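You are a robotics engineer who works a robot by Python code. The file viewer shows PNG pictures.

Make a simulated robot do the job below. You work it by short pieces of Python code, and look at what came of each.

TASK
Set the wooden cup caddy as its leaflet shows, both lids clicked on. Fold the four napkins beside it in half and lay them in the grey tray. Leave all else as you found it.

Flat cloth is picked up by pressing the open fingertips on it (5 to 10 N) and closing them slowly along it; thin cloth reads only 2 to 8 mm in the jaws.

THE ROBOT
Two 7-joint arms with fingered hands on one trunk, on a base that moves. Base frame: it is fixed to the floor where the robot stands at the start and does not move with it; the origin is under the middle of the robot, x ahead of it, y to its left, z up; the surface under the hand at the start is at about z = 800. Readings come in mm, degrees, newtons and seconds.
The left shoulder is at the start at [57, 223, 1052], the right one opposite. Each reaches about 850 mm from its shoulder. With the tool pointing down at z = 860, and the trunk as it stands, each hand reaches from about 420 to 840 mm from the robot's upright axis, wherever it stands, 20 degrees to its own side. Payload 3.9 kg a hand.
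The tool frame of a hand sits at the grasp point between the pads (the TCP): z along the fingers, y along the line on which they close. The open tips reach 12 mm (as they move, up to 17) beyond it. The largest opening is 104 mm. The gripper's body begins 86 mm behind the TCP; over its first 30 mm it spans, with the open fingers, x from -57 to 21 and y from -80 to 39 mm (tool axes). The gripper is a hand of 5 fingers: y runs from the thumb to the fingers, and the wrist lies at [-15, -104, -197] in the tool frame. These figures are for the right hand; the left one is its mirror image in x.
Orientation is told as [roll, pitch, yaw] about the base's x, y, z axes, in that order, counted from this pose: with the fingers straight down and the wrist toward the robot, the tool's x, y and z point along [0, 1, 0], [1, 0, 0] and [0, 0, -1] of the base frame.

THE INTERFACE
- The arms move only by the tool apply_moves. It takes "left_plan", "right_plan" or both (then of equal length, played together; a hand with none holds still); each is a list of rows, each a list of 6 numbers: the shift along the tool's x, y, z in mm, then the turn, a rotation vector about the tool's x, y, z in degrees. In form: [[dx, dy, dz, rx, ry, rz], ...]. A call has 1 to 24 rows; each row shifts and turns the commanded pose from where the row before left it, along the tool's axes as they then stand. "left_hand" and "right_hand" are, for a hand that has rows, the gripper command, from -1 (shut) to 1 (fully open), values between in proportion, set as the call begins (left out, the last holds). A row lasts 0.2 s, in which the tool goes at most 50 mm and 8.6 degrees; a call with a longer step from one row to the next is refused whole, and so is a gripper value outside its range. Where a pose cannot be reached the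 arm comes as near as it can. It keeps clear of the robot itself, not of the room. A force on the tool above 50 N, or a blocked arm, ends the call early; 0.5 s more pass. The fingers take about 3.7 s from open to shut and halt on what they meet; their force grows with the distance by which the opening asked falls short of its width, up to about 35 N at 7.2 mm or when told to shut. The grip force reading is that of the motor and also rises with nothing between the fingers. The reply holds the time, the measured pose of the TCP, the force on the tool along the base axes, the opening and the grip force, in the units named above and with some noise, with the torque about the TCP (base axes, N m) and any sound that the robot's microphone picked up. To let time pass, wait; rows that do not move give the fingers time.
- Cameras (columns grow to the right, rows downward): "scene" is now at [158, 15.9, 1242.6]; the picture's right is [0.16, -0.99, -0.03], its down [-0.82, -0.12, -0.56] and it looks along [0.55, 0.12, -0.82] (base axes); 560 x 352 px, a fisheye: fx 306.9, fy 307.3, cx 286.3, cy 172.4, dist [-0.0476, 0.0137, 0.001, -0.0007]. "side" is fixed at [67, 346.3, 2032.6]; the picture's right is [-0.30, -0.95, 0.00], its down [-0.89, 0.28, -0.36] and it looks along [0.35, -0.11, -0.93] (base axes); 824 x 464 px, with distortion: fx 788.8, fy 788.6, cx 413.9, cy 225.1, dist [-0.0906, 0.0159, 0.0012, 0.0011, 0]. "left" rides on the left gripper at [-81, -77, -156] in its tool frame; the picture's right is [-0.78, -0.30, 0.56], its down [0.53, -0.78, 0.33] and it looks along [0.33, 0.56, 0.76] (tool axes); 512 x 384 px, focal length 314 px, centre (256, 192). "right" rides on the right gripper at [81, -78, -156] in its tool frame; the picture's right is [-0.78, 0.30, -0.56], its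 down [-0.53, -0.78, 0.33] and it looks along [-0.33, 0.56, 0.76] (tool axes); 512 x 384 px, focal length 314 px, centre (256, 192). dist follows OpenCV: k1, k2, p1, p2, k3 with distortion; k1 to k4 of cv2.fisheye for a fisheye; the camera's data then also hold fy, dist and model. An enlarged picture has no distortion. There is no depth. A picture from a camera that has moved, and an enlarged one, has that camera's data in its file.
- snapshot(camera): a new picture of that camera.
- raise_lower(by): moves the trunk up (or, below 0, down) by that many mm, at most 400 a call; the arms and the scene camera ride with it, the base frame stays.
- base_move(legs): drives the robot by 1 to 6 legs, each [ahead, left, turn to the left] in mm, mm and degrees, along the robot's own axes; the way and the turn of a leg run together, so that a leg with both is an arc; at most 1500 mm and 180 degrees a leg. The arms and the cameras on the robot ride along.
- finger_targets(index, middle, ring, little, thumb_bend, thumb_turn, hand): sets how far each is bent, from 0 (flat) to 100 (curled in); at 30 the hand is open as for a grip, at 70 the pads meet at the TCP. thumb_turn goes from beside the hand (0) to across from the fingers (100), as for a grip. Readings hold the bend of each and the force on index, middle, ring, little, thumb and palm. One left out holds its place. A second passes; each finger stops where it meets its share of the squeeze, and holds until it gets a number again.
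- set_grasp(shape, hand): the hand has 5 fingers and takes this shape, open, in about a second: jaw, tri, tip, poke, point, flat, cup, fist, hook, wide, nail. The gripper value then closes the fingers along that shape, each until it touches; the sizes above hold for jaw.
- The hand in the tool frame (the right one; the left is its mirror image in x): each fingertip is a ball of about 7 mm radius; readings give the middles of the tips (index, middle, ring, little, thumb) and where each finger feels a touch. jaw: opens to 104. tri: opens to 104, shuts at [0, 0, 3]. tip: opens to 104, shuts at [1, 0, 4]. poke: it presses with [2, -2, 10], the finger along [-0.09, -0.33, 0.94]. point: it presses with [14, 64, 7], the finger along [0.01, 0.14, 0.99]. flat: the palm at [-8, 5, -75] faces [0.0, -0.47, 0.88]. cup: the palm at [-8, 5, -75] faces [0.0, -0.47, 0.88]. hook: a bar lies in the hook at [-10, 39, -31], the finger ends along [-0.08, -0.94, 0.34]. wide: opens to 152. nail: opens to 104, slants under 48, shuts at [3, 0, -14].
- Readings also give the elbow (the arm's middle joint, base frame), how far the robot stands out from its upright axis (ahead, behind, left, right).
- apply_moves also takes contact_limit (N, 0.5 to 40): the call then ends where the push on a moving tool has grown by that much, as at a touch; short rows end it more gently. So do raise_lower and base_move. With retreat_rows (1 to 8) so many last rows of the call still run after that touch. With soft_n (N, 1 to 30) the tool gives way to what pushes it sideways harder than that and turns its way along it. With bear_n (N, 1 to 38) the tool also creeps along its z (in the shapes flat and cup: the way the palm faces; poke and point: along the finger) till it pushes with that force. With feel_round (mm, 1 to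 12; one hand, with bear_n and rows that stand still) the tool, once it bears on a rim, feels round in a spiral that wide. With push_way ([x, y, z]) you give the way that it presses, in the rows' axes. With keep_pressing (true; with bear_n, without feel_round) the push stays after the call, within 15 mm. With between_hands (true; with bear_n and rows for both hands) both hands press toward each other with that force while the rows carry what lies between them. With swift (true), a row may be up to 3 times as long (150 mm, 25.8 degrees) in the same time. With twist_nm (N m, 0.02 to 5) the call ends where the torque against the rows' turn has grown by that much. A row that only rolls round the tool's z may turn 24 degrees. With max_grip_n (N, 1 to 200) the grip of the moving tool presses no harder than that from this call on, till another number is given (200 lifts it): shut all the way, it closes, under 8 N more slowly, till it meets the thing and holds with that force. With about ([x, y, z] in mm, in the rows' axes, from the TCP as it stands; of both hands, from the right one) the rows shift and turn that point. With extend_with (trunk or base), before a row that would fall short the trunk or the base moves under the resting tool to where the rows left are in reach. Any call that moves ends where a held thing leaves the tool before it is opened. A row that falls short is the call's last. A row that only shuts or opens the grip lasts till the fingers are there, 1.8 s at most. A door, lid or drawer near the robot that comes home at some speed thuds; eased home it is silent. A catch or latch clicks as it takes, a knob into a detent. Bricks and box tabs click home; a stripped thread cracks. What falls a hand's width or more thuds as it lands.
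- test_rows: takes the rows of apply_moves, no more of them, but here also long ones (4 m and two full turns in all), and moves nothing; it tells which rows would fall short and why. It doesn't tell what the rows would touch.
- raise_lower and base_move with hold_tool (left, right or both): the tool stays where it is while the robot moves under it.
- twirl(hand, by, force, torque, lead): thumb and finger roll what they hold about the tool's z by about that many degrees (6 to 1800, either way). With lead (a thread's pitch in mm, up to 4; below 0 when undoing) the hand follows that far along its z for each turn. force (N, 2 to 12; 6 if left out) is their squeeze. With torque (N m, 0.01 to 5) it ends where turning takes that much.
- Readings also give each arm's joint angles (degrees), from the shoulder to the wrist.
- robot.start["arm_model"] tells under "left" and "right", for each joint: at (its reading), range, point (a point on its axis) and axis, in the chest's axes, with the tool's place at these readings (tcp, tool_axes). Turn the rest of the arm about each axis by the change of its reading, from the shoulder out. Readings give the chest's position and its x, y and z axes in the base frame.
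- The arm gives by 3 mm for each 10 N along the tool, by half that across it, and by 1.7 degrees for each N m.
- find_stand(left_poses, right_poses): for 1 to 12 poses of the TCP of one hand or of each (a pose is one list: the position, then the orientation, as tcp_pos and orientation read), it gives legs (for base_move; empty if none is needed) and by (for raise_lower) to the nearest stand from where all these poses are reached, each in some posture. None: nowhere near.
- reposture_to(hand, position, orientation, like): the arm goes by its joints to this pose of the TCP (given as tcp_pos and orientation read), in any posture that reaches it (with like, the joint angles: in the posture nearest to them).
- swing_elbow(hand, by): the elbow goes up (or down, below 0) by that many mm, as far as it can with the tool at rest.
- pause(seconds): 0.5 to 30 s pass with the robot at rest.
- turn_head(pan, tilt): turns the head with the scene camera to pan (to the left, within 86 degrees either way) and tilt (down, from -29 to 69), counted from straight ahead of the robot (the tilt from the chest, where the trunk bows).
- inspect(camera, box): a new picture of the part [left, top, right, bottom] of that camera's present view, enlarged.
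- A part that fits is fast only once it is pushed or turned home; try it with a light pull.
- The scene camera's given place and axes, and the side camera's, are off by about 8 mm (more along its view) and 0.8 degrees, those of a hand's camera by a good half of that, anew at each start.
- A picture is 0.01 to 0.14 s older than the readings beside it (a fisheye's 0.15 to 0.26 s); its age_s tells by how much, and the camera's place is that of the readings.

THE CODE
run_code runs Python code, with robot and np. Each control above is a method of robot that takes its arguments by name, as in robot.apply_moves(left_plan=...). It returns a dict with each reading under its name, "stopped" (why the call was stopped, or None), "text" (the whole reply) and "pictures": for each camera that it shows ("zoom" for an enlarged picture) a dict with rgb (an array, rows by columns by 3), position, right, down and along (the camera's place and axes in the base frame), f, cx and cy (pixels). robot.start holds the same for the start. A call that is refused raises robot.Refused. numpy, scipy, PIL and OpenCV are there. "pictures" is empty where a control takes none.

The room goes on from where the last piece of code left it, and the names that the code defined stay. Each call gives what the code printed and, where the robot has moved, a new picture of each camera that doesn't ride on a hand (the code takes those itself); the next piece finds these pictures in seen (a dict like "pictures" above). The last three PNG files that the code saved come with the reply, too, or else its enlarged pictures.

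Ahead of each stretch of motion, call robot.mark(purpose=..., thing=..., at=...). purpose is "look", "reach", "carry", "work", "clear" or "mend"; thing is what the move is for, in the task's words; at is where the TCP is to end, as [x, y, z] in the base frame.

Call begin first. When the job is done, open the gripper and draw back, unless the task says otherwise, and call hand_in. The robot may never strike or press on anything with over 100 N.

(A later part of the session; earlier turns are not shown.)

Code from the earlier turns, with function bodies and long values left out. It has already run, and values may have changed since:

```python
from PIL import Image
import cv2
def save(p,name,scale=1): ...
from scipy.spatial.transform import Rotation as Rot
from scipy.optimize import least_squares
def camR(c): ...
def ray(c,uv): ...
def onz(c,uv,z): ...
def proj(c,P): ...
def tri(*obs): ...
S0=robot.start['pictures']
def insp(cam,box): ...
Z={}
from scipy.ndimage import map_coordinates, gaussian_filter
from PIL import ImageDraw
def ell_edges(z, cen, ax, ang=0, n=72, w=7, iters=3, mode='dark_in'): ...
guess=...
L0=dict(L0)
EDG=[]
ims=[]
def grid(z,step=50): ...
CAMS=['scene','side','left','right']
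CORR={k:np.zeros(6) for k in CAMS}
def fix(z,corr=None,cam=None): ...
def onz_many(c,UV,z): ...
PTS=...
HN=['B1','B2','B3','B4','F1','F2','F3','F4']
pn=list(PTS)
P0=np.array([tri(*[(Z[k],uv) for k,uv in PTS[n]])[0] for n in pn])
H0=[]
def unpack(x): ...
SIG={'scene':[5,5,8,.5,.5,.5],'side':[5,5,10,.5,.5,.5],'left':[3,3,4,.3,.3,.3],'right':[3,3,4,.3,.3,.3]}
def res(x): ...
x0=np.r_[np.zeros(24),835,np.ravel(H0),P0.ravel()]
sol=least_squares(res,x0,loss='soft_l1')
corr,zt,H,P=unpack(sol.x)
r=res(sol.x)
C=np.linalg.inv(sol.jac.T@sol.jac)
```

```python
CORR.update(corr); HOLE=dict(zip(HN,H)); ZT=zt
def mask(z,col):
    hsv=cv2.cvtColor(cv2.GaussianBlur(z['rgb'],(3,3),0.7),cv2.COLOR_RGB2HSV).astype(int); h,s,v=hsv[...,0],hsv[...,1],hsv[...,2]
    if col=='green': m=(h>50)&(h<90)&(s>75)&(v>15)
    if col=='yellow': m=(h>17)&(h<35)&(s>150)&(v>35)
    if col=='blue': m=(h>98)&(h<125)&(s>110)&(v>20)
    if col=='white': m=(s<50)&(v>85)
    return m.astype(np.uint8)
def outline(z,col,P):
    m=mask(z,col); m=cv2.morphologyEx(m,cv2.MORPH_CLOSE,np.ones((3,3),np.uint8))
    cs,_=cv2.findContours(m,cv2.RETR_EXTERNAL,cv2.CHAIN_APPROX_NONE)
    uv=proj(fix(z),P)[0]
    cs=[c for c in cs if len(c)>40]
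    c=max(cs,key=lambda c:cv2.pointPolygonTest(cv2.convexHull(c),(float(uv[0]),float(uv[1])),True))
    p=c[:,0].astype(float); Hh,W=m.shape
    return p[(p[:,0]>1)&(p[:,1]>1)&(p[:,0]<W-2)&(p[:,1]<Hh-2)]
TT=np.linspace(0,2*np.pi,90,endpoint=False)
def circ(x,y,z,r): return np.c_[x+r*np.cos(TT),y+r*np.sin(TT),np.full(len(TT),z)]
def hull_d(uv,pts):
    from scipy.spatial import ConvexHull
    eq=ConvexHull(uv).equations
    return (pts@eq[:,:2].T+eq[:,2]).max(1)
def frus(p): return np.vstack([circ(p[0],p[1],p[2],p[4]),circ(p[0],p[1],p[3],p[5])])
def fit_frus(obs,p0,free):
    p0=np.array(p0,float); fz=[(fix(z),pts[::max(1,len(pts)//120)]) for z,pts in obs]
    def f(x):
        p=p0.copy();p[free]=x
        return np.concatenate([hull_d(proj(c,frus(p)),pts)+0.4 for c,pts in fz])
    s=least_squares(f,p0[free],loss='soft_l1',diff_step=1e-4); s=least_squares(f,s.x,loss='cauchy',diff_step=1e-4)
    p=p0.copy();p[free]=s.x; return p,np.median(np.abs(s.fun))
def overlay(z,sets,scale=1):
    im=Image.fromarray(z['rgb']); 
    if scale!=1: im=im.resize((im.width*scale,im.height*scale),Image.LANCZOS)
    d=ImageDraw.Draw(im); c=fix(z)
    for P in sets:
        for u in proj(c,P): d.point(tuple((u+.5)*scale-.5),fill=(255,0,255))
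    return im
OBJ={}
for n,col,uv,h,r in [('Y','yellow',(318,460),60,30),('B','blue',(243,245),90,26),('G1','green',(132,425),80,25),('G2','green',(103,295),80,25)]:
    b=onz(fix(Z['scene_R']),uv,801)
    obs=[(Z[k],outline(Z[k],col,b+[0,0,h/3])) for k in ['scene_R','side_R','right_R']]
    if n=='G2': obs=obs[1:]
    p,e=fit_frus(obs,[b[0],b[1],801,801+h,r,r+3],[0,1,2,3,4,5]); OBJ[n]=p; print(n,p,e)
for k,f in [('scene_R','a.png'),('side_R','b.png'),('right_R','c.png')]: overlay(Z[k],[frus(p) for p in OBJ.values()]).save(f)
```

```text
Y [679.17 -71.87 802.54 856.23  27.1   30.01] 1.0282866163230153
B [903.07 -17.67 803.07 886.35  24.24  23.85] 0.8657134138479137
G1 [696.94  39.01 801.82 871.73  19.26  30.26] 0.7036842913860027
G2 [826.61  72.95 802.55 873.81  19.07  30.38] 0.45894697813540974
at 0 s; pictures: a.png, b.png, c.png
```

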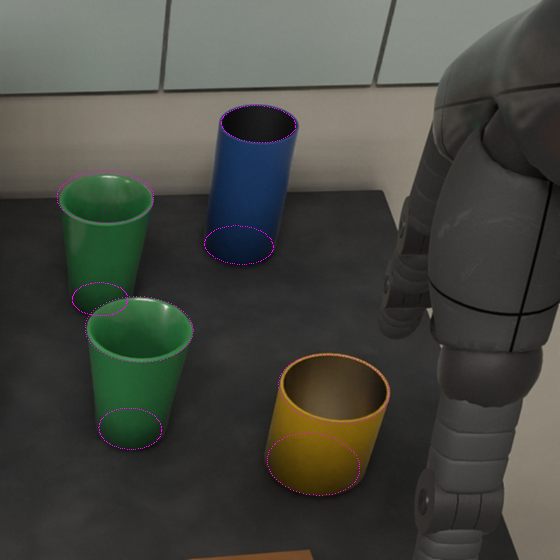

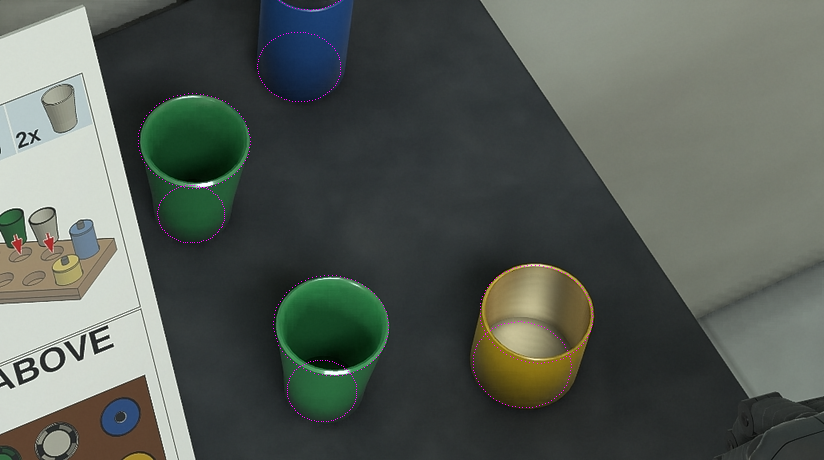

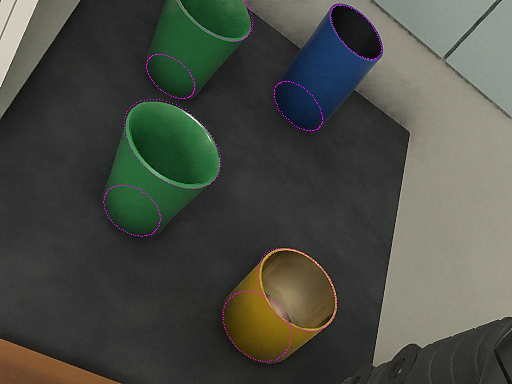

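```python
Z['side_lids']=insp('side',[255,260,395,385])
Z['scene_ylid']=insp('scene',[75,155,135,215])
Z['side_cups']=insp('side',[80,140,240,395])
Z['scene_g3']=insp('scene',[20,100,100,180])
Z['left_blid']=insp('left',[205,240,290,315])
save(Z['side_lids'],'a.png'); Image.fromarray(np.hstack([Z['scene_ylid']['rgb'],Z['scene_g3']['rgb']])).save('b.png'); save(Z['left_blid'],'c.png')
for n in ['scene','side']: S0[n]['cam']=n
for n,uv in [('tFR',(697,262)),('tF2',(335,451))]: print(n,onz(fix(S0['side']),uv,802))
for n,uv in [('tFR',(457,256)),('tF2',(15,243)),('tF3',(250,270))]: print(n,onz(fix(S0['scene']),uv,802))
for n,uv in [('leafBL',(212,253)),('leafBR',(437,158)),('nap beige',(69,214)),('nap beige2',(109,346)),('purple',(120,362))]: print(n,onz(fix(S0['side']),uv,802))
print('leaf TR',tri((fix(S0['side']),(401,2)),(fix(S0['side']),(401,2)+np.array([0.01,0])))[0] if 0 else onz(fix(S0['side']),(401,2),1050))
for zz in (0,100,200,300):
    print('base front',zz,tri((fix(S0['scene']),(288,324)),(fix(S0['side']),(545,396)))) if zz==0 else None
    print(onz(fix(S0['scene']),(288,324),zz))
```

```text
tFR [ 330.25 -230.35  802.  ]
tF2 [217.57 424.62 802.  ]
tFR [ 328.83 -231.45  802.  ]
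tF2 [178.3  636.56 802.  ]
tF3 [270.43 100.66 802.  ]
leafBL [586.88 536.26 802.  ]
leafBR [641.84 124.21 802.  ]
nap beige [731.31 760.66 802.  ]
nap beige2 [481.12 730.59 802.  ]
purple [450.08 717.75 802.  ]
leaf TR [ 795.41  138.81 1050.  ]
base front 0 (array([224.03,  40.34, 557.55]), array([2.57, 2.57]))
[273.42  60.59   0.  ]
[264.1   56.93 100.  ]
[254.78  53.27 200.  ]
[245.45  49.61 300.  ]
at 0 s; pictures: a.png, b.png, c.png
```

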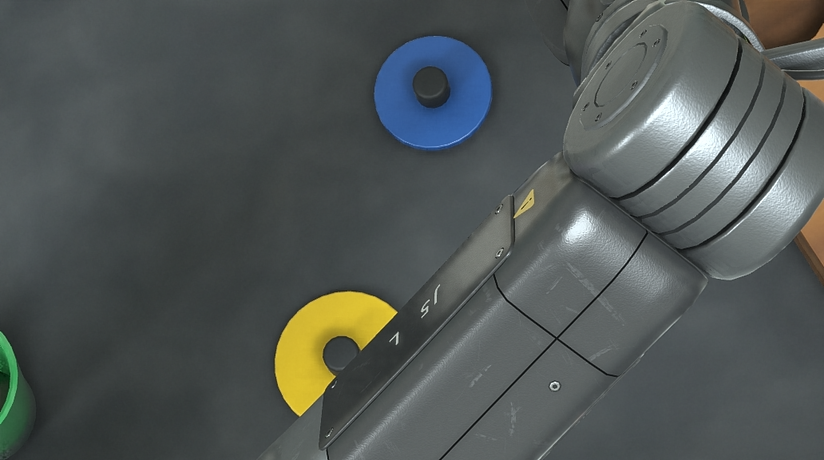

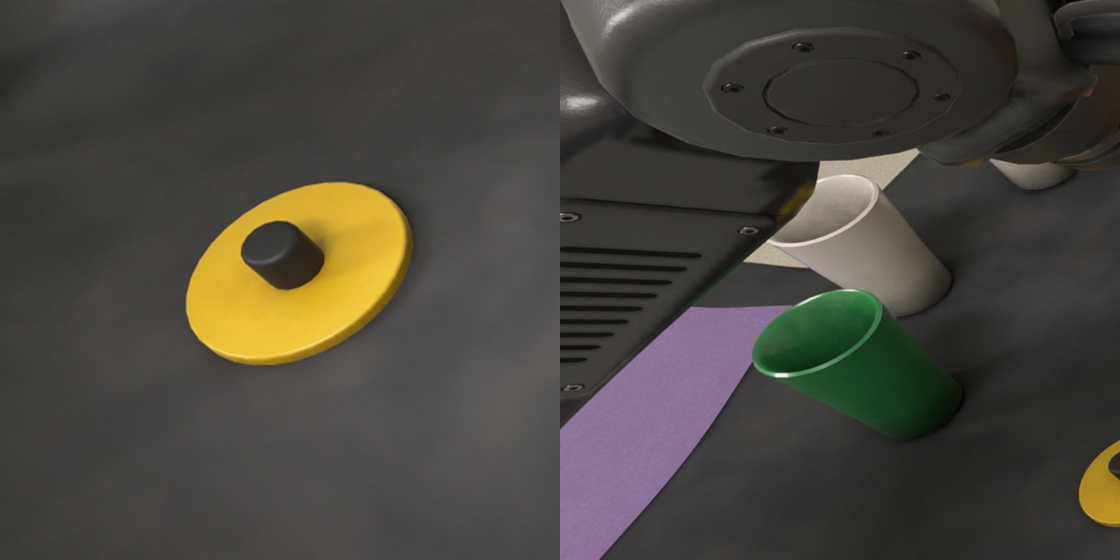

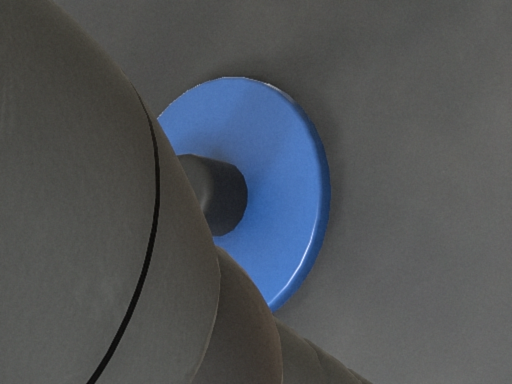

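```python
def fitg(fun,x0,obs,loss='cauchy'):
    fz=[(fix(z),np.array(pts,float)[::max(1,len(pts)//150)]) for z,pts in obs]
    f=lambda x: np.concatenate([hull_d(proj(c,fun(x)),pts)+0.4 for c,pts in fz])
    s=least_squares(f,np.array(x0,float),loss='soft_l1',diff_step=1e-4); s=least_squares(f,s.x,loss=loss,diff_step=1e-4)
    return s.x,np.median(np.abs(s.fun))
def hullpts(p,tol=1.2):
    from scipy.spatial import ConvexHull
    return p[hull_d(p,p)>-tol]
# lids
b=onz(fix(Z['side_lids']),(433,92),810)
obs=[(Z['side_lids'],outline(Z['side_lids'],'blue',b)),(Z['left_blid'],hullpts(outline(Z['left_blid'],'blue',b)))]
obs[1]=(obs[1][0],obs[1][1][(obs[1][1][:,0]>0.57*(obs[1][1][:,1]-115)+170)])
x,e=fitg(lambda x:frus([x[0],x[1],x[2],x[3],x[4],x[4]]),[b[0],b[1],806,810,25],obs); print('blue lid',x,e); BL=x
b=onz(fix(Z['scene_ylid']),(298,272),810)
o2=outline(Z['side_lids'],'yellow',b); o2=o2[(o2[:,0]-300)*0.73+(o2[:,1]-415)*0.68<-6]; o2=hullpts(o2)
obs=[(Z['scene_ylid'],outline(Z['scene_ylid'],'yellow',b)),(Z['side_lids'],o2)]
x,e=fitg(lambda x:frus([x[0],x[1],x[2],x[3],x[4],x[4]]),[b[0],b[1],806,810,30],obs); print('yellow lid',x,e); YL=x
kp=np.array([(241,255),(246,238),(262,225),(282,221),(300,228),(314,243),(324,262),(317,278),(300,288),(283,289),(262,280),(248,269)],float)
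x,e=fitg(lambda x:frus([YL[0],YL[1],YL[3],x[0],x[1],x[1]]),[YL[3]+14,7],[(Z['scene_ylid'],kp)]); print('knob',x,e); KN=x
overlay(Z['scene_ylid'],[frus([*YL,YL[4]]),frus([YL[0],YL[1],YL[3],KN[0],KN[1],KN[1]])]).save('a.png')
overlay(Z['side_lids'],[frus([*YL,YL[4]]),frus([*BL,BL[4]]),frus([YL[0],YL[1],YL[3],KN[0],KN[1],KN[1]]),frus([BL[0],BL[1],BL[3],KN[0],KN[1],KN[1]])]).save('b.png')
# canisters as cylinders
for n,col in [('Y','yellow'),('B','blue')]:
    p=OBJ[n]; obs=[(Z[k],hullpts(outline(Z[k],col,[p[0],p[1],825]))) for k in ['scene_R','side_R','right_R']]
    x,e=fitg(lambda x:frus([x[0],x[1],x[2],x[3],x[4],x[4]]),p[:5],obs); print(n,x,e); OBJ[n]=np.r_[x,x[4]]
for n in ['G1','G2']:
    p=OBJ[n]; obs=[(Z[k],hullpts(outline(Z[k],'green',[p[0],p[1],825]))) for k in (['side_R','right_R'])]
    x,e=fitg(frus,p,obs); print(n,x,e); OBJ[n]=x
for n,col,uv in [('W1','white',(116,170)),('W2','white',(142,255)),('W3','white',(146,325)),('G3','green',(199,364))]:
    b=onz(fix(S0['side']),uv,873); obs=[(Z['side_cups'],hullpts(outline(Z['side_cups'],col,b)))]
    if n=='G3': obs.append((Z['scene_g3'],hullpts(outline(Z['scene_g3'],col,b))))
    x,e=fitg(lambda x:frus([x[0],x[1],802,873,20,30]),b[:2],obs); print(n,x,e); OBJ[n]=np.r_[x,802,873,20,30]
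a=np.array(overlay(Z['side_cups'],[frus(OBJ[n]) for n in ['W1','W2','W3','G3']])); b=np.array(overlay(Z['scene_g3'],[frus(OBJ[n]) for n in ['W1','W2','W3','G3']]))
Image.fromarray(np.hstack([np.pad(a,((0,100),(0,0),(0,0))),b])).save('c.png')
```

```text
blue lid [472.61 361.86 803.6  806.88  26.15] 0.3777605498510894
yellow lid [367.51 429.38 803.36 806.69  30.2 ] 0.3482005738389944
knob [819.48   8.12] 0.7761111379924159
Y [681.67 -72.52 802.54 855.24  29.35] 1.1486154140757718
B [902.9  -17.57 803.19 886.1   24.34] 0.4938661657938951
G1 [697.04  38.85 801.65 871.52  19.31  30.54] 0.5390623962007624
G2 [826.69  72.95 802.53 873.8   19.07  30.51] 0.39549749285220626
W1 [754.24 650.15] 0.4724232905733402
W2 [590.29 634.53] 0.3879048148064328
W3 [473.14 649.46] 0.39004634228422785
G3 [391.83 582.96] 0.7150903350139742
at 0 s; pictures: a.png, b.png, c.png
```

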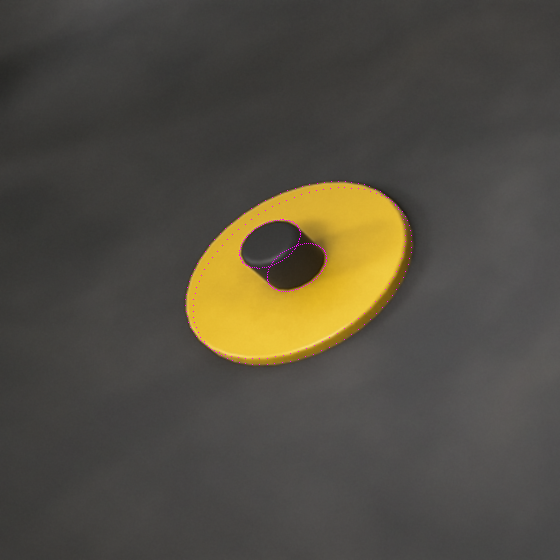

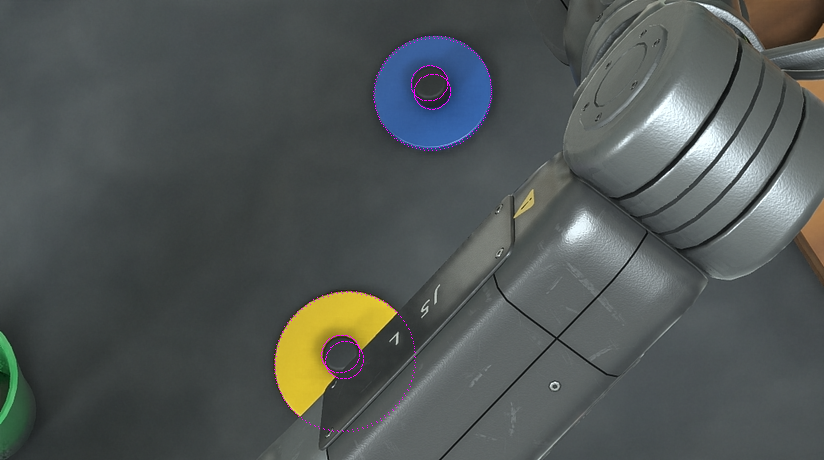

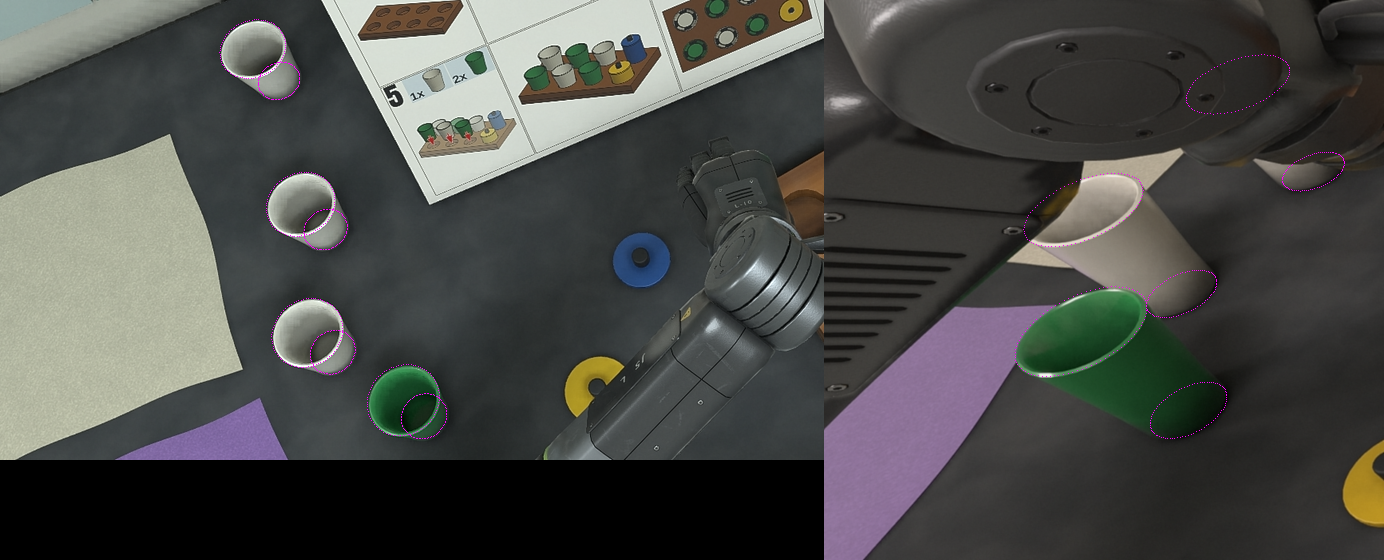

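```python
np.set_printoptions(precision=1)
RB=np.array([[0,1,0],[1,0,0],[0,0,-1.]]).T
def Rof(o): return Rot.from_euler('xyz',o,degrees=True).as_matrix()@RB
def oof(R): return Rot.from_matrix(R@RB.T).as_euler('xyz',degrees=True)
ST=dict(robot.start)
AM=robot.start['arm_model']
def fk(h,q,full=False):
    m=AM[h]; R=np.eye(3); t=np.zeros(3); pts=[]
    for i in range(7):
        a=np.array(m['axis'][i]);a=a/np.linalg.norm(a);p=np.array(m['point'][i])
        pts.append(R@p+t)
        Ri=Rot.from_rotvec(a*np.radians(q[i]-m['at'][i])).as_matrix()
        t=R@(p-Ri@p)+t; R=R@Ri
    T=np.array(m['tool_axes']).T
    return (R@np.array(m['tcp'])+t,R@T,pts) if full else (R@np.array(m['tcp'])+t,R@T)
def chest(st=None):
    st=st or ST; return np.array(st['chest position']),np.array(st['chest axes']).T
def ik(h,P,R,q0=None,ch=None,wm=1.0):
    cp,cR=ch or chest(); Pc=cR.T@(np.array(P,float)-cp); Rc=cR.T@R
    rg=np.array(AM[h]['range']); q0=np.clip(np.array(q0 if q0 is not None else ST[h+'_joint angles'],float),rg[:,0]+1.1,rg[:,1]-1.1)
    def f(q):
        p,r=fk(h,q); return np.r_[p-Pc,Rot.from_matrix(r@Rc.T).as_rotvec()*200,0.003*(q-q0),wm*0.02*np.maximum(0,20-np.minimum(q-rg[:,0],rg[:,1]-q))]
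    s=least_squares(f,q0,bounds=(rg[:,0]+1,rg[:,1]-1),max_nfev=60)
    return s.x,np.linalg.norm(s.fun[:6]),np.minimum(s.x-rg[:,0],rg[:,1]-s.x).min(),cR@fk(h,s.x,True)[2][3]+cp
def pose(h,st=None):
    st=st or ST; return np.array(st[h+'_tcp_pos'],float),Rof(st[h+'_orientation'])
def row(P0,R0,P1,R1): return [float(v) for v in np.r_[R0.T@(np.array(P1)-P0),Rot.from_matrix(R0.T@R1).as_rotvec(degrees=True)]]
def test(h,poses):
    P,R=pose(h); rows=[]
    for p,o in poses:
        R1=Rof(o) if np.size(o)==3 else o; rows.append(row(P,R,p,R1)); P,R=np.array(p,float),R1
    return robot.test_rows(**{h+'_plan':rows})['text']
for nm,p in [('B',[903,-18,870]),('G2',[827,73,860]),('B4',[522,-32,885]),('F4',[435,-55,855]),('F3',[413,32,872]),('B2',[480,131,872])]:
    for o in ([0,0,0],[0,0,20],[0,0,40],[0,-15,20],[0,-30,20],[0,-30,40]):
        q,e,m,el=ik('right',p,Rof(o)); print(nm,o,round(e,1),round(m),q.round(),el.round())
print(test('right',[([903,-18,950],[0,0,15]),([903,-18,870],[0,0,15])]))
print(robot.find_stand(right_poses=[[903,-18,870,0,0,15],[903,-18,950,0,0,15]]))
```

```text
B [0, 0, 0] 100.7 5 [  97.  -11.  -78.    7. -121.   37. -152.] [ 375. -143. 1041.]
B [0, 0, 20] 103.7 1 [  98.   -7. -100.   12.  -90.   32. -171.] [ 379. -162. 1042.]
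B [0, 0, 40] 125.7 1 [ 100.   -2. -109.   25.  -90.   27. -171.] [ 384. -193. 1052.]
B [0, -15, 20] 74.7 1 [  96.   -7. -101.   12.  -90.   22. -171.] [ 379. -165. 1031.]
B [0, -30, 20] 51.8 1 [  93.   -6. -102.   11.  -90.   10. -171.] [ 378. -167. 1015.]
B [0, -30, 40] 70.7 1 [  95.   -5. -132.    7. -163.  -21.  -75.] [ 380. -179. 1013.]
G2 [0, 0, 0] 67.0 4 [  97.  -19.  -87.    7. -116.   44. -144.] [ 360.  -97. 1042.]
G2 [0, 0, 20] 65.7 1 [  98.  -16.  -98.    8.  -89.   39. -171.] [ 366. -112. 1042.]
G2 [0, 0, 40] 84.8 1 [ 100.   -8. -104.   26.  -90.   35. -171.] [ 378. -157. 1051.]
G2 [0, -15, 20] 34.0 1 [  95.  -17.  -86.    7. -104.   29. -171.] [ 365. -110. 1030.]
G2 [0, -30, 20] 7.9 5 [  92.  -16.  -90.    7. -106.   16. -165.] [ 363. -112. 1013.]
G2 [0, -30, 40] 39.5 1 [  96.   -3. -106.   31.  -90.    8. -171.] [ 382. -189. 1025.]
B4 [0, 0, 0] 0.0 33 [ 110.   25.  -96.  108. -119.   82.  -93.] [ 358. -343. 1104.]
B4 [0, 0, 20] 0.0 35 [ 108.   31.  -94.  109. -116.   69. -115.] [ 346. -373. 1092.]
B4 [0, 0, 40] 0.0 29 [ 104.   34.  -91.  106. -107.   60. -143.] [ 338. -391. 1076.]
B4 [0, -15, 20] 0.0 24 [ 105.   35.  -97.  120. -139.   67. -102.] [ 335. -396. 1077.]
B4 [0, -30, 20] 2.9 1 [ 105.   37. -106.  127. -163.   67.  -86.] [ 330. -404. 1075.]
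B4 [0, -30, 40] 0.0 16 [  76.   46.  -73.  123. -148.   45. -131.] [ 281. -446.  963.]
F4 [0, 0, 0] 0.0 16 [ 107.   30.  -98.  128. -124.   89.  -80.] [ 348. -370. 1089.]
F4 [0, 0, 20] 0.0 15 [ 106.   37.  -97.  129. -124.   74. -102.] [ 328. -406. 1080.]
F4 [0, 0, 40] 0.0 18 [ 104.   43.  -95.  126. -117.   61. -128.] [ 310. -431. 1071.]
F4 [0, -15, 20] 0.0 6 [ 104.   40. -103.  138. -148.   75.  -90.] [ 320. -419. 1070.]
F4 [0, -30, 20] 19.6 1 [ 133.   17. -139.  142. -163.   76.  -45.] [ 330. -304. 1216.]
F4 [0, -30, 40] 0.0 5 [  48.   50.  -53.  139. -156.   54. -138.] [ 207. -463.  886.]
F3 [0, 0, 0] 0.0 22 [ 110.   13.  -96.  120. -118.   93.  -72.] [ 376. -276. 1111.]
F3 [0, 0, 20] 0.0 20 [ 108.   20.  -95.  124. -121.   81.  -92.] [ 369. -315. 1100.]
F3 [0, 0, 40] 0.0 21 [ 106.   26.  -94.  123. -118.   68. -115.] [ 358. -349. 1087.]
F3 [0, -15, 20] 0.0 11 [ 106.   20. -100.  133. -142.   86.  -81.] [ 370. -318. 1086.]
F3 [0, -30, 20] 0.0 5 [ 123.    9. -124.  138. -159.   87.  -51.] [ 360. -256. 1174.]
F3 [0, -30, 40] 4.3 1 [  49.   27.  -55.  139. -163.   74. -141.] [ 257. -357.  829.]
B2 [0, 0, 0] 0.0 20 [ 110.   -3.  -97.   92. -117.   86.  -82.] [ 378. -185. 1107.]
B2 [0, 0, 20] 0.0 26 [ 108.    3.  -96.   97. -119.   75. -100.] [ 382. -220. 1100.]
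B2 [0, 0, 40] 0.0 31 [ 106.    8.  -94.   97. -114.   63. -123.] [ 382. -249. 1087.]
B2 [0, -15, 20] 0.0 25 [ 107.    5. -100.  107. -139.   77.  -86.] [ 383. -230. 1093.]
B2 [0, -30, 20] 0.0 11 [ 119.   -2. -118.  114. -153.   76.  -60.] [ 368. -196. 1153.]
B2 [0, -30, 40] 2.8 1 [  93.   18.  -95.  116. -163.   60. -100.] [ 373. -303. 1014.]
right hand would fall short: row 1, 2 (row 1: the arm is stretched; short by 148.0 mm and 5.0 degrees; no clear posture reaches the last pose from here; it does with the base 200.0 mm ahead and 0.0 to the left; with extend_with the robot looks for a place from which the rows are in reach)
right fingertips at the last pose, as now bent (base frame): [[957.0, 2.0, 869.0], [962.0, -14.0, 868.0], [966.0, -31.0, 872.0], [968.0, -46.0, 891.0], [845.0, -34.0, 869.0]]
{'stopped': None, 'text': 'legs: [[150.0, 75.0, 0.0], [0.0, 0.0, 30.0]]\nby: 0.0', 'legs': [[150.0, 75.0, 0.0], [0.0, 0.0, 30.0]], 'by': 0.0, 'pictures': {}}
at 0 s; pictures: scene, side
```

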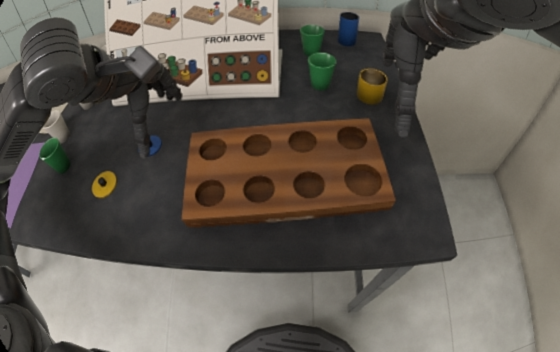

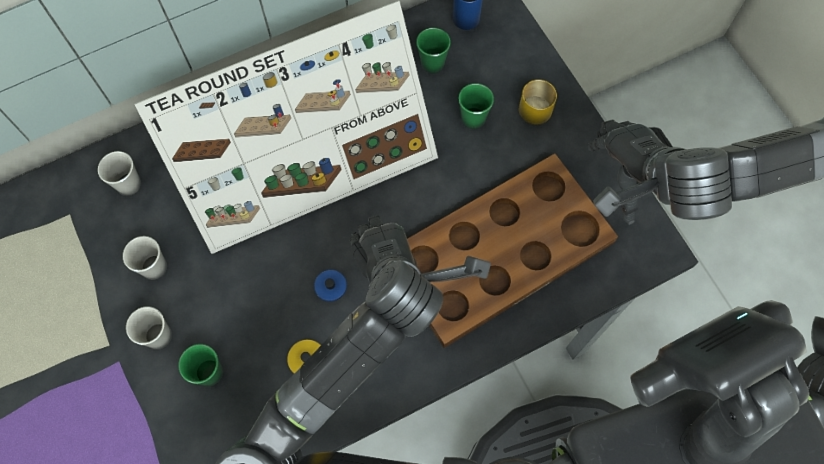

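```python
from scipy.spatial.transform import Slerp
def upd(r,show=('left','right')):
    global ST
    ST.update({k:v for k,v in r.items() if k not in('pictures','text')})
    s=f"t={r.get('time_s')} stopped={r.get('stopped')}"
    for h in show:
        s+=f"\n {h}: pos {r[h+'_tcp_pos']} ori {r[h+'_orientation']} F {r[h+'_contact_force']} w {r[h+'_grip_width']} gf {r[h+'_grip_force']} ff {r.get(h+'_finger forces')}\n   q {r[h+'_joint angles']} elbow {r[h+'_elbow']}"
    known=set(robot.start)|{'pictures'}
    for k in r:
        if k not in known: s+=f"\n  {k}: {r[k]}"
    print(s); return r
def path(P0,R0,wps,vmax=42,wmax=7.5,rad=45,n=None,ease=True,vend=None):
    Ps=[np.array(P0,float)]+[np.array(w[0],float) for w in wps]
    Rs=[R0]
    for w in wps: Rs.append(Rs[-1] if w[1] is None else (Rof(w[1]) if np.size(w[1])==3 else w[1]))
    seg=[max(np.linalg.norm(Ps[i+1]-Ps[i]),np.degrees(Rot.from_matrix(Rs[i].T@Rs[i+1]).magnitude())*vmax/wmax,1e-3) for i in range(len(wps))]
    cum=np.r_[0,np.cumsum(seg)]; Ltot=cum[-1]
    V=np.array([np.r_[p,Rot.from_matrix(r@R0.T).as_rotvec(degrees=True)] for p,r in zip(Ps,Rs)])
    def at(s):
        for i in range(1,len(V)-1):
            r=min(rad,seg[i-1]*.5,seg[i]*.5)
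            if abs(s-cum[i])<r:
                a=V[i]+(V[i-1]-V[i])*r/seg[i-1]; b=V[i]+(V[i+1]-V[i])*r/seg[i]; t=(s-cum[i]+r)/(2*r)
                return (1-t)**2*a+2*t*(1-t)*V[i]+t*t*b
        return np.array([np.interp(s,cum,V[:,k]) for k in range(6)])
    def prof(m):
        w=np.ones(m)
        if ease:
            for i,f in enumerate([.4,.75]):
                if m>i: w[i]=min(w[i],f)
            for i,f in enumerate([.25,.5,.8]):
                if m>i: w[-1-i]=min(w[-1-i],f)
        return w
    m=1
    while prof(m).sum()*vmax<Ltot: m+=1
    if n: m=max(m,n)
    w=prof(m); ss=np.cumsum(w)/w.sum()*Ltot
    out=[]
    for s in ss:
        v=at(s); out.append((v[:3],Rot.from_rotvec(v[3:],degrees=True).as_matrix()@R0))
    return out
def torows(P,R,pl):
    rows=[]
    for p,r in pl: rows.append(row(P,R,p,r)); P,R=p,r
    return rows
def plan(h,wps,**k):
    P,R=pose(h); return torows(P,R,path(P,R,wps,**k))
def gv(w): return float(np.clip(w/52-1,-1,1))
def go(h,wps,hand=None,still=0,pk={},check=True,**kw):
    rows=plan(h,wps,**pk)+[[0]*6]*still
    assert len(rows)<=24,len(rows)
    if check:
        t=robot.test_rows(**{h+'_plan':rows})['text']
        if 'fall short' in t and 'would fall short' in t: print(t); raise Exception('short')
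    a={h+'_plan':rows}
    if hand is not None: a[h+'_hand']=hand
    return upd(robot.apply_moves(**a,**kw),(h,))
print(test('right',[([682,-72,920],[0,0,15]),([682,-72,845],[0,0,15]),([682,-72,920],[0,0,15]),([435,-55,920],[0,0,15]),([435,-55,857],[0,0,15])]))
robot.mark(purpose='reach',thing='yellow canister',at=[682,-72,845])
r=upd(robot.set_grasp(shape='tri',hand='right'),('right',)); print(r['text'])
```

```text
every row is in reach
right fingertips at the last pose, as now bent (base frame): [[489.0, -35.0, 855.0], [494.0, -51.0, 854.0], [498.0, -68.0, 858.0], [500.0, -83.0, 877.0], [377.0, -71.0, 856.0]]
t=0.9 stopped=None
 right: pos [432.9, -61.7, 1030.8] ori [-0.1, 0.1, -0.1] F [-0.2, -0.1, 0.0] w 102.0 gf 0.0 ff [0.0, 0.1, 0.1, 0.0, 0.0, 0.1]
   q [125.8, 31.4, -82.4, 119.2, -96.9, 96.2, -93.2] elbow [316.0, -377.0, 1183.0]
time_s: 0.9
left_tcp_pos: [430.5, 262.7, 936.0]
left_orientation: [-0.1, 0.2, 0.0]
left_contact_force: [0.1, 0.0, 0.0]
left_ft_torque: [0.0, 0.02, 0.01]
left_grip_width: 103.7
left_grip_force: 0.0
left_shape: jaw
left_bend: [30.0, 30.0, 30.0, 30.0, 30.0, 97.0]
left_finger forces: [0.0, 0.1, 0.0, 0.0, 0.0, 0.0]
left_fingertips: [[-6.9, 58.0, 2.4], [11.3, 59.2, 4.1], [27.8, 59.9, -0.1], [43.2, 56.8, -19.3], [0.3, -59.0, 2.0]]
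left_joint angles: [71.6, 64.9, -38.3, 133.7, 66.4, -98.0, 55.6]
left_elbow: [198.0, 514.0, 996.0]
right_tcp_pos: [432.9, -61.7, 1030.8]
right_orientation: [-0.1, 0.1, -0.1]
right_contact_force: [-0.2, -0.1, 0.0]
right_ft_torque: [0.01, -0.02, 0.0]
right_grip_width: 102.0
right_grip_force: 0.0
right_shape: tri
right_bend: [31.0, 30.0, 92.0, 92.0, 30.0, 97.0]
right_finger forces: [0.0, 0.1, 0.1, 0.0, 0.0, 0.1]
right_fingertips: [[9.1, 57.4, 3.0], [-8.7, 58.9, 4.4], [-24.5, -8.1, -50.4], [-36.3, -8.7, -55.5], [-0.3, -59.1, 1.9]]
right_joint angles: [125.8, 31.4, -82.4, 119.2, -96.9, 96.2, -93.2]
right_elbow: [316.0, -377.0, 1183.0]
trunk travel left (down, up): [-176.0, 215.0]
robot x, y, heading: [2.9, 1.6, -0.0]
stands out: [510.0, 420.0, 590.0, 440.0]
chest position: [19.2, 1.0, 1058.3]
chest axes: [[0.9862, -0.0002, -0.1658], [0.0, 1.0, -0.001], [0.1658, 0.001, 0.9862]]
head pan, tilt: [9.6, 46.2]
at 1 s; pictures: scene, side
```

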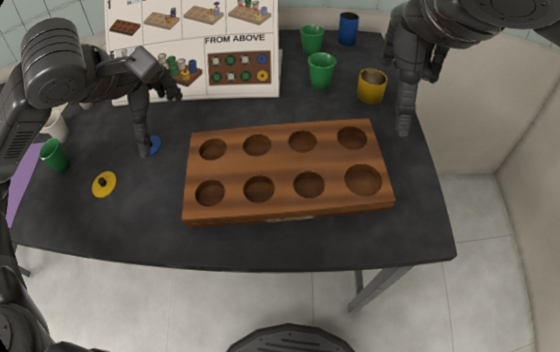

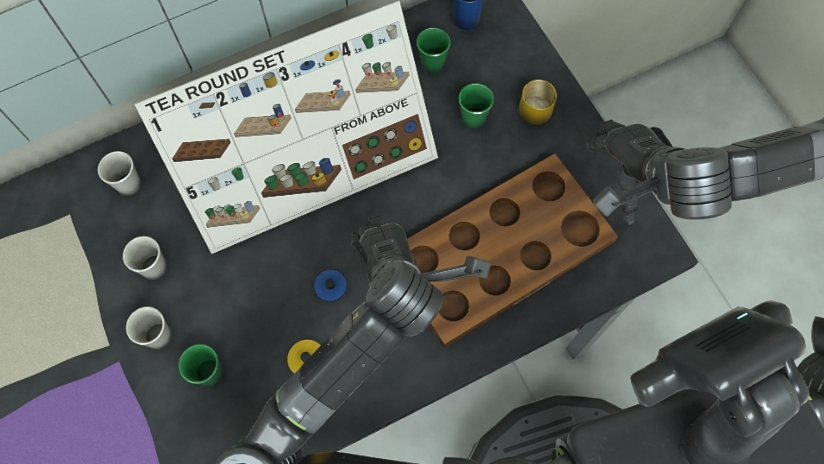

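```python
r=go('right',[([675,-72,935],[0,0,14]),([682,-72.5,895],None)],hand=gv(86))
print(r['right_fingertips'],r['chest position'],r['robot x, y, heading'])
def snap(cam):
    z=dict(robot.snapshot(camera=cam)['pictures'][cam]); z['cam']=cam; return z
def zoomat(cam,P,half,base=None):
    base=base or snap(cam); uv=proj(fix(base),P)[0]; Hh,W=base['rgb'].shape[:2]
    hw=half*(1 if cam=='scene' else (1.333 if cam in('left','right') else 1.79))
    x0=np.clip(uv[0]-hw,0,W-2*hw); y0=np.clip(uv[1]-half,0,Hh-2*half)
    return insp(cam,[x0,y0,x0+2*hw,y0+2*half])
def tips(h,st=None):
    st=st or ST; P,R=pose(h,st); return np.array(st[h+'_fingertips'])@R.T+P
def ball(c,z,r=7):
    d=c-fix(z)['position']; d/=np.linalg.norm(d); a=np.cross(d,[0,0,1.]); a/=np.linalg.norm(a); b=np.cross(d,a)
    return c+r*(np.cos(TT[::3])[:,None]*a+np.sin(TT[::3])[:,None]*b)
def tipov(z,h): return [ball(t,z) for t in tips(h)[[0,1,4]]]
Z['R1']=snap('right')
overlay(Z['R1'],[frus(OBJ[n]) for n in ['Y','B','G1','G2']]+tipov(Z['R1'],'right'),2).save('a.png')
Z['scene_Y1']=zoomat('scene',[660,-72,860],40)
overlay(Z['scene_Y1'],[frus(OBJ['Y'])]+tipov(Z['scene_Y1'],'right')).save('b.png')
Z['side_Y1']=zoomat('side',[660,-72,860],50)
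overlay(Z['side_Y1'],[frus(OBJ['Y'])]+tipov(Z['side_Y1'],'right')).save('c.png')
```

```text
t=4.2 stopped=None
 right: pos [681.0, -72.7, 896.8] ori [-0.2, -0.1, 13.9] F [0.3, -0.3, -0.2] w 86.6 gf 0.1 ff [0.1, 0.1, 0.0, 0.0, 0.1, 0.0]
   q [104.0, 22.1, -89.6, 71.0, -109.7, 63.5, -140.1] elbow [367.0, -328.0, 1077.0]
  right joints allow a turn about the tool's z of: [80.0, -20.0]
[[9.5, 50.2, 4.4], [-10.0, 50.1, 4.8], [-24.6, -6.8, -54.4], [-36.4, -8.5, -61.7], [-0.1, -50.6, 2.8]] [20.0, 1.1, 1058.3] [2.9, 1.6, -0.0]
at 4 s; pictures: scene, side, a.png, b.png, c.png
```

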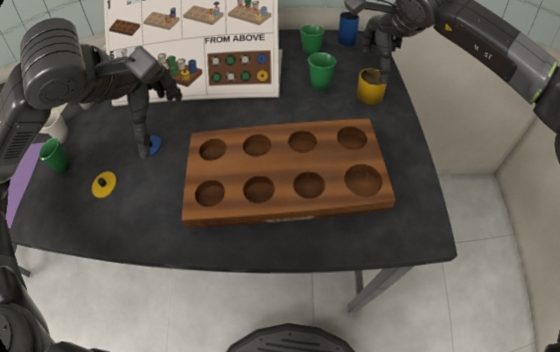

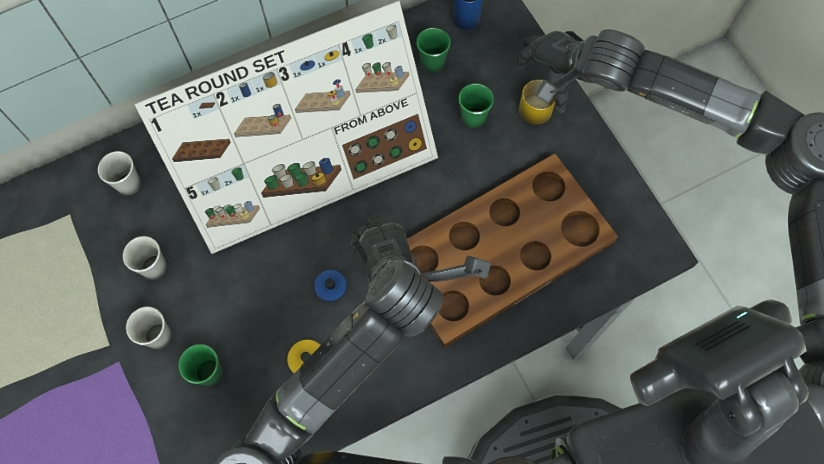

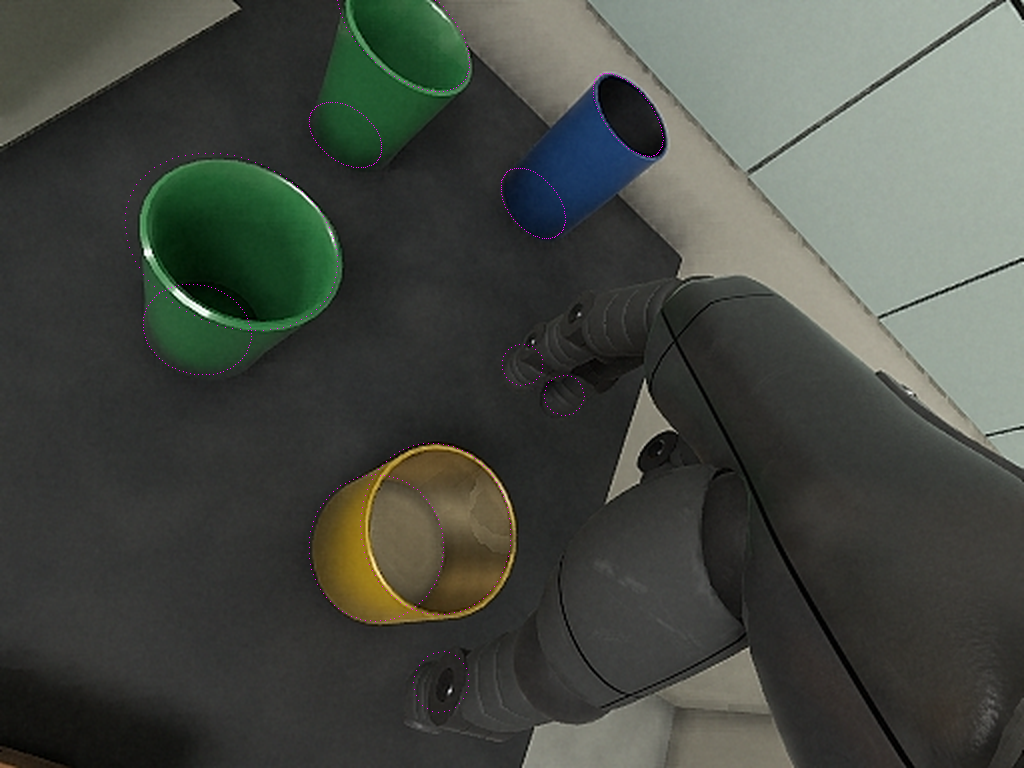

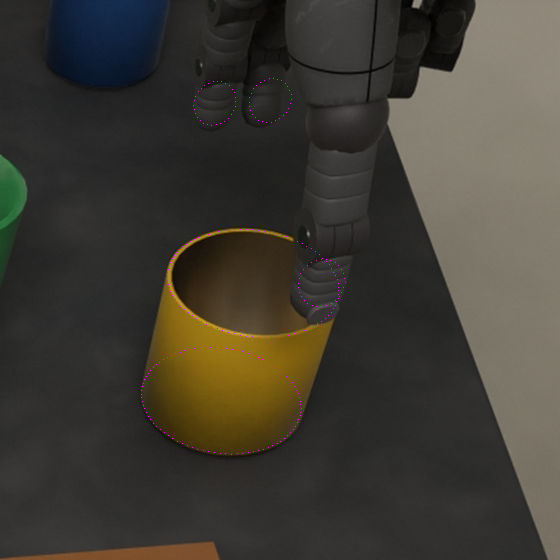

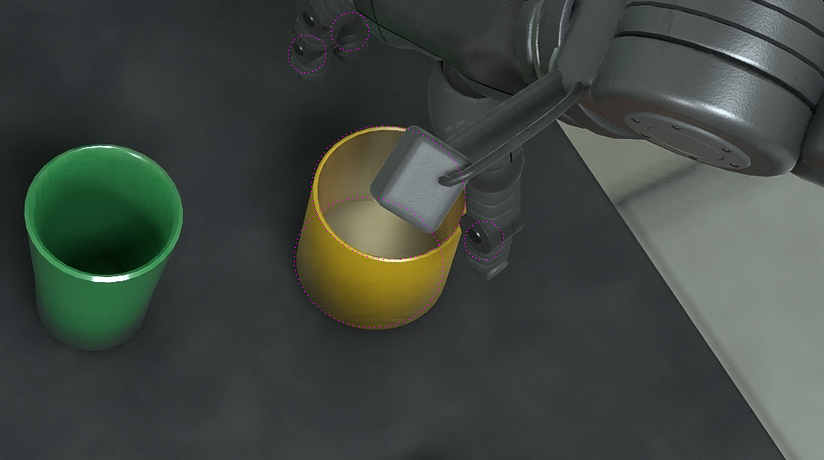

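```python
def rim_edges(z,x,y,zz,r,w=4,sel=None,chan=None,inner=False):
    # strongest bright-to-dark step outward across the projected circle
    c=fix(z); g=gaussian_filter(z['rgb'].astype(float),(0.6,0.6,0)).max(2) if chan is None else gaussian_filter(chan,0.6)
    U=proj(c,circ(x,y,zz,r)); T=np.roll(U,-1,0)-np.roll(U,1,0); N=np.c_[T[:,1],-T[:,0]]; N/=np.linalg.norm(N,axis=1)[:,None]
    if ((U-U.mean(0))*N).sum()<0: N=-N
    s=np.arange(-w,w+.01,.25); out=[]
    for u,nn in zip(U,N):
        q=u+s[:,None]*nn
        if q.min()<1 or q[:,0].max()>g.shape[1]-2 or q[:,1].max()>g.shape[0]-2: continue
        d=np.gradient(map_coordinates(g,[q[:,1],q[:,0]],order=1))*(1 if inner else -1); i=np.argmax(d)
        if d[i]>1.0 and 0<i<len(s)-1: out.append(q[i])
    return np.array(out)
def fit_rim(zs,x0,fixz=False,fixr=False,w=4,inner=False):
    x=np.array(x0,float); free=[0,1]+([] if fixz else [2])+([] if fixr else [3])
    for it in range(3):
        E=[(fix(z),rim_edges(z,*x,w=w,inner=inner)) for z in zs]; E=[e for e in E if len(e[1])>5]
        def f(v):
            p=x.copy();p[free]=v;o=[]
            for c,pts in E:
                Q,t=onz_many(c,pts,p[2]); o.append((np.hypot(*(Q[:,:2]-p[:2]).T)-p[3])/0.3)
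            return np.concatenate(o)
        s=least_squares(f,x[free],loss='cauchy',diff_step=1e-5); x[free]=s.x
    return x,round(float(np.median(np.abs(s.fun))*0.3),2),[len(e[1]) for e in E]
np.set_printoptions(precision=2)
for n in ['Y','B','G1','G2']:
    p=OBJ[n]; zr=zoomat('right',[p[0],p[1],p[3]],60,Z['R1']); Z['R1_'+n]=zr
    x,e,nn=fit_rim([zr,Z['right_R'],Z['scene_R'],Z['side_R']],[p[0],p[1],p[3],p[5]],w=6); print(n,x,e,nn)
    for k in ['R1_'+n,'right_R','scene_R','side_R']: print('   ',k,fit_rim([Z[k]],x,fixz=True,w=5))
    OBJ[n]=np.array([x[0],x[1],802,x[2],p[4] if n[0]=='G' else x[3],x[3]])
```

```text
Y [679.89 -72.23 856.89  29.82] 0.27 [39, 89, 88, 88]
    R1_Y (array([681.43, -74.13, 856.89,  29.54]), 0.04, [90])
    right_R (array([679.61, -71.99, 856.89,  29.72]), 0.02, [88])
    scene_R (array([679.95, -72.1 , 856.89,  29.84]), 0.13, [90])
    side_R (array([680.14, -72.72, 856.89,  29.74]), 0.13, [90])
B [905.57 -18.19 885.24  26.38] 0.36 [46, 33, 32, 14]
    R1_B (array([905.29, -19.75, 885.24,  25.37]), 0.08, [60])
    right_R (array([904.35, -17.51, 885.24,  25.64]), 0.03, [35])
    scene_R (array([904.82, -17.9 , 885.24,  25.73]), 0.07, [32])
    side_R (array([905.68, -19.2 , 885.24,  26.78]), 0.1, [16])
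G1 [696.78  38.78 871.82  29.69] 0.21 [41, 90, 90, 90]
    R1_G1 (array([698.18,  36.4 , 871.82,  29.55]), 0.05, [77])
    right_R (array([696.43,  38.85, 871.82,  29.58]), 0.14, [90])
    scene_R (array([696.86,  38.9 , 871.82,  29.71]), 0.14, [90])
    side_R (array([696.98,  38.55, 871.82,  29.73]), 0.01, [90])
G2 [827.98  72.54 871.74  29.75] 0.3 [43, 45, 86, 90]
    R1_G2 (array([828.57,  70.2 , 871.74,  29.5 ]), 0.07, [63])
    right_R (array([827.26,  72.66, 871.74,  29.4 ]), 0.14, [45])
    scene_R (array([827.97,  72.79, 871.74,  29.85]), 0.21, [85])
    side_R (array([828.13,  72.27, 871.74,  29.73]), 0.01, [90])
at 4 s; pictures: 045_zoom.png, 046_zoom.png, 047_zoom.png
```

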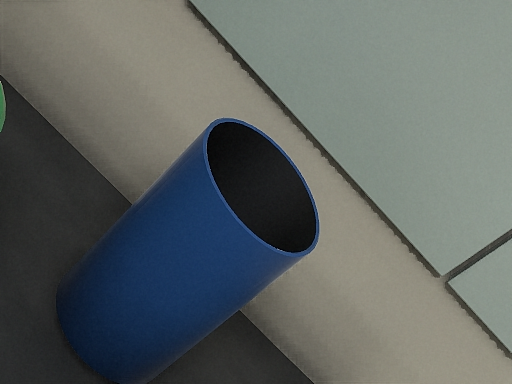

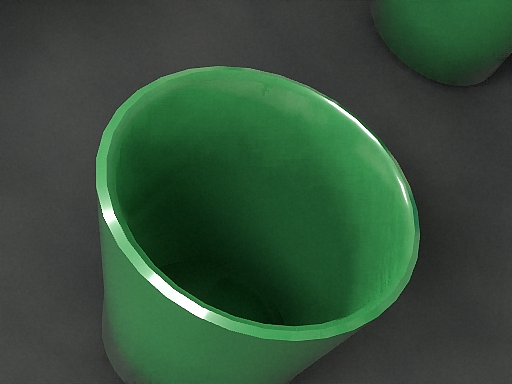

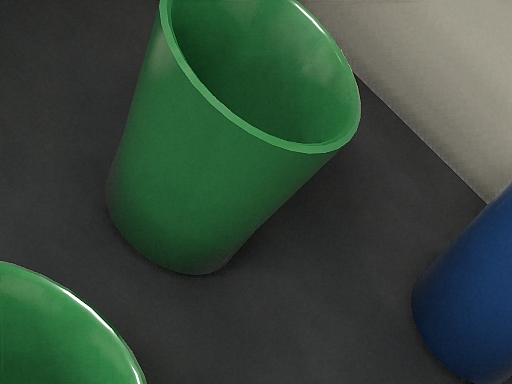

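```python
np.set_printoptions(precision=1)
robot.mark(purpose='reach',thing='yellow canister',at=[681,-73.3,846])
r=go('right',[([681,-73.3,846],[0,0,14])],hand=gv(76))
r=upd(robot.apply_moves(right_plan=[[0]*6],right_hand=-1,max_grip_n=9),('right',)); print(r['right_fingertips'])
Z['R2']=snap('right')
overlay(Z['R2'],[frus(OBJ[n]) for n in ['Y','B','G1','G2']]+tipov(Z['R2'],'right'),2).save('a.png')
Z['scene_Y2']=zoomat('scene',[670,-72,850],30)
overlay(Z['scene_Y2'],[frus(OBJ['Y'])]+tipov(Z['scene_Y2'],'right')).save('b.png')
```

```text
t=5.4 stopped=None
 right: pos [680.9, -73.1, 845.8] ori [0.3, -0.1, 13.9] F [0.1, 0.2, -0.3] w 73.9 gf 0.1 ff [0.0, 0.1, 0.0, 0.0, 0.0, 0.0]
   q [99.4, 22.5, -91.4, 71.6, -113.3, 58.9, -137.8] elbow [366.9, -330.0, 1052.0]
  right joints allow a turn about the tool's z of: [80.0, -20.0]
t=7.2 stopped=None
 right: pos [680.8, -73.3, 845.7] ori [0.3, -0.1, 13.9] F [0.2, 0.2, -0.1] w 53.3 gf 9.4 ff [4.8, 4.0, 0.1, 0.1, 8.4, 0.0]
   q [99.4, 22.6, -91.4, 71.6, -113.3, 59.0, -137.8] elbow [366.9, -330.0, 1052.0]
  left_mean force: [-0.01, 0.04, -0.05]
  right_mean force: [0.14, 0.26, -0.14]
  right_touch: [[6.5, 29.0, 4.2], [-7.7, 30.1, 4.0], None, None, [-0.7, -28.6, 3.6]]
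  right joints allow a turn about the tool's z of: [80.0, -20.0]
[[9.1, 34.4, 4.1], [-8.9, 34.8, 3.9], [-24.9, -7.6, -61.6], [-36.2, -6.7, -67.6], [-0.1, -33.9, 4.0]]
at 7 s; pictures: scene, side, a.png, b.png
```

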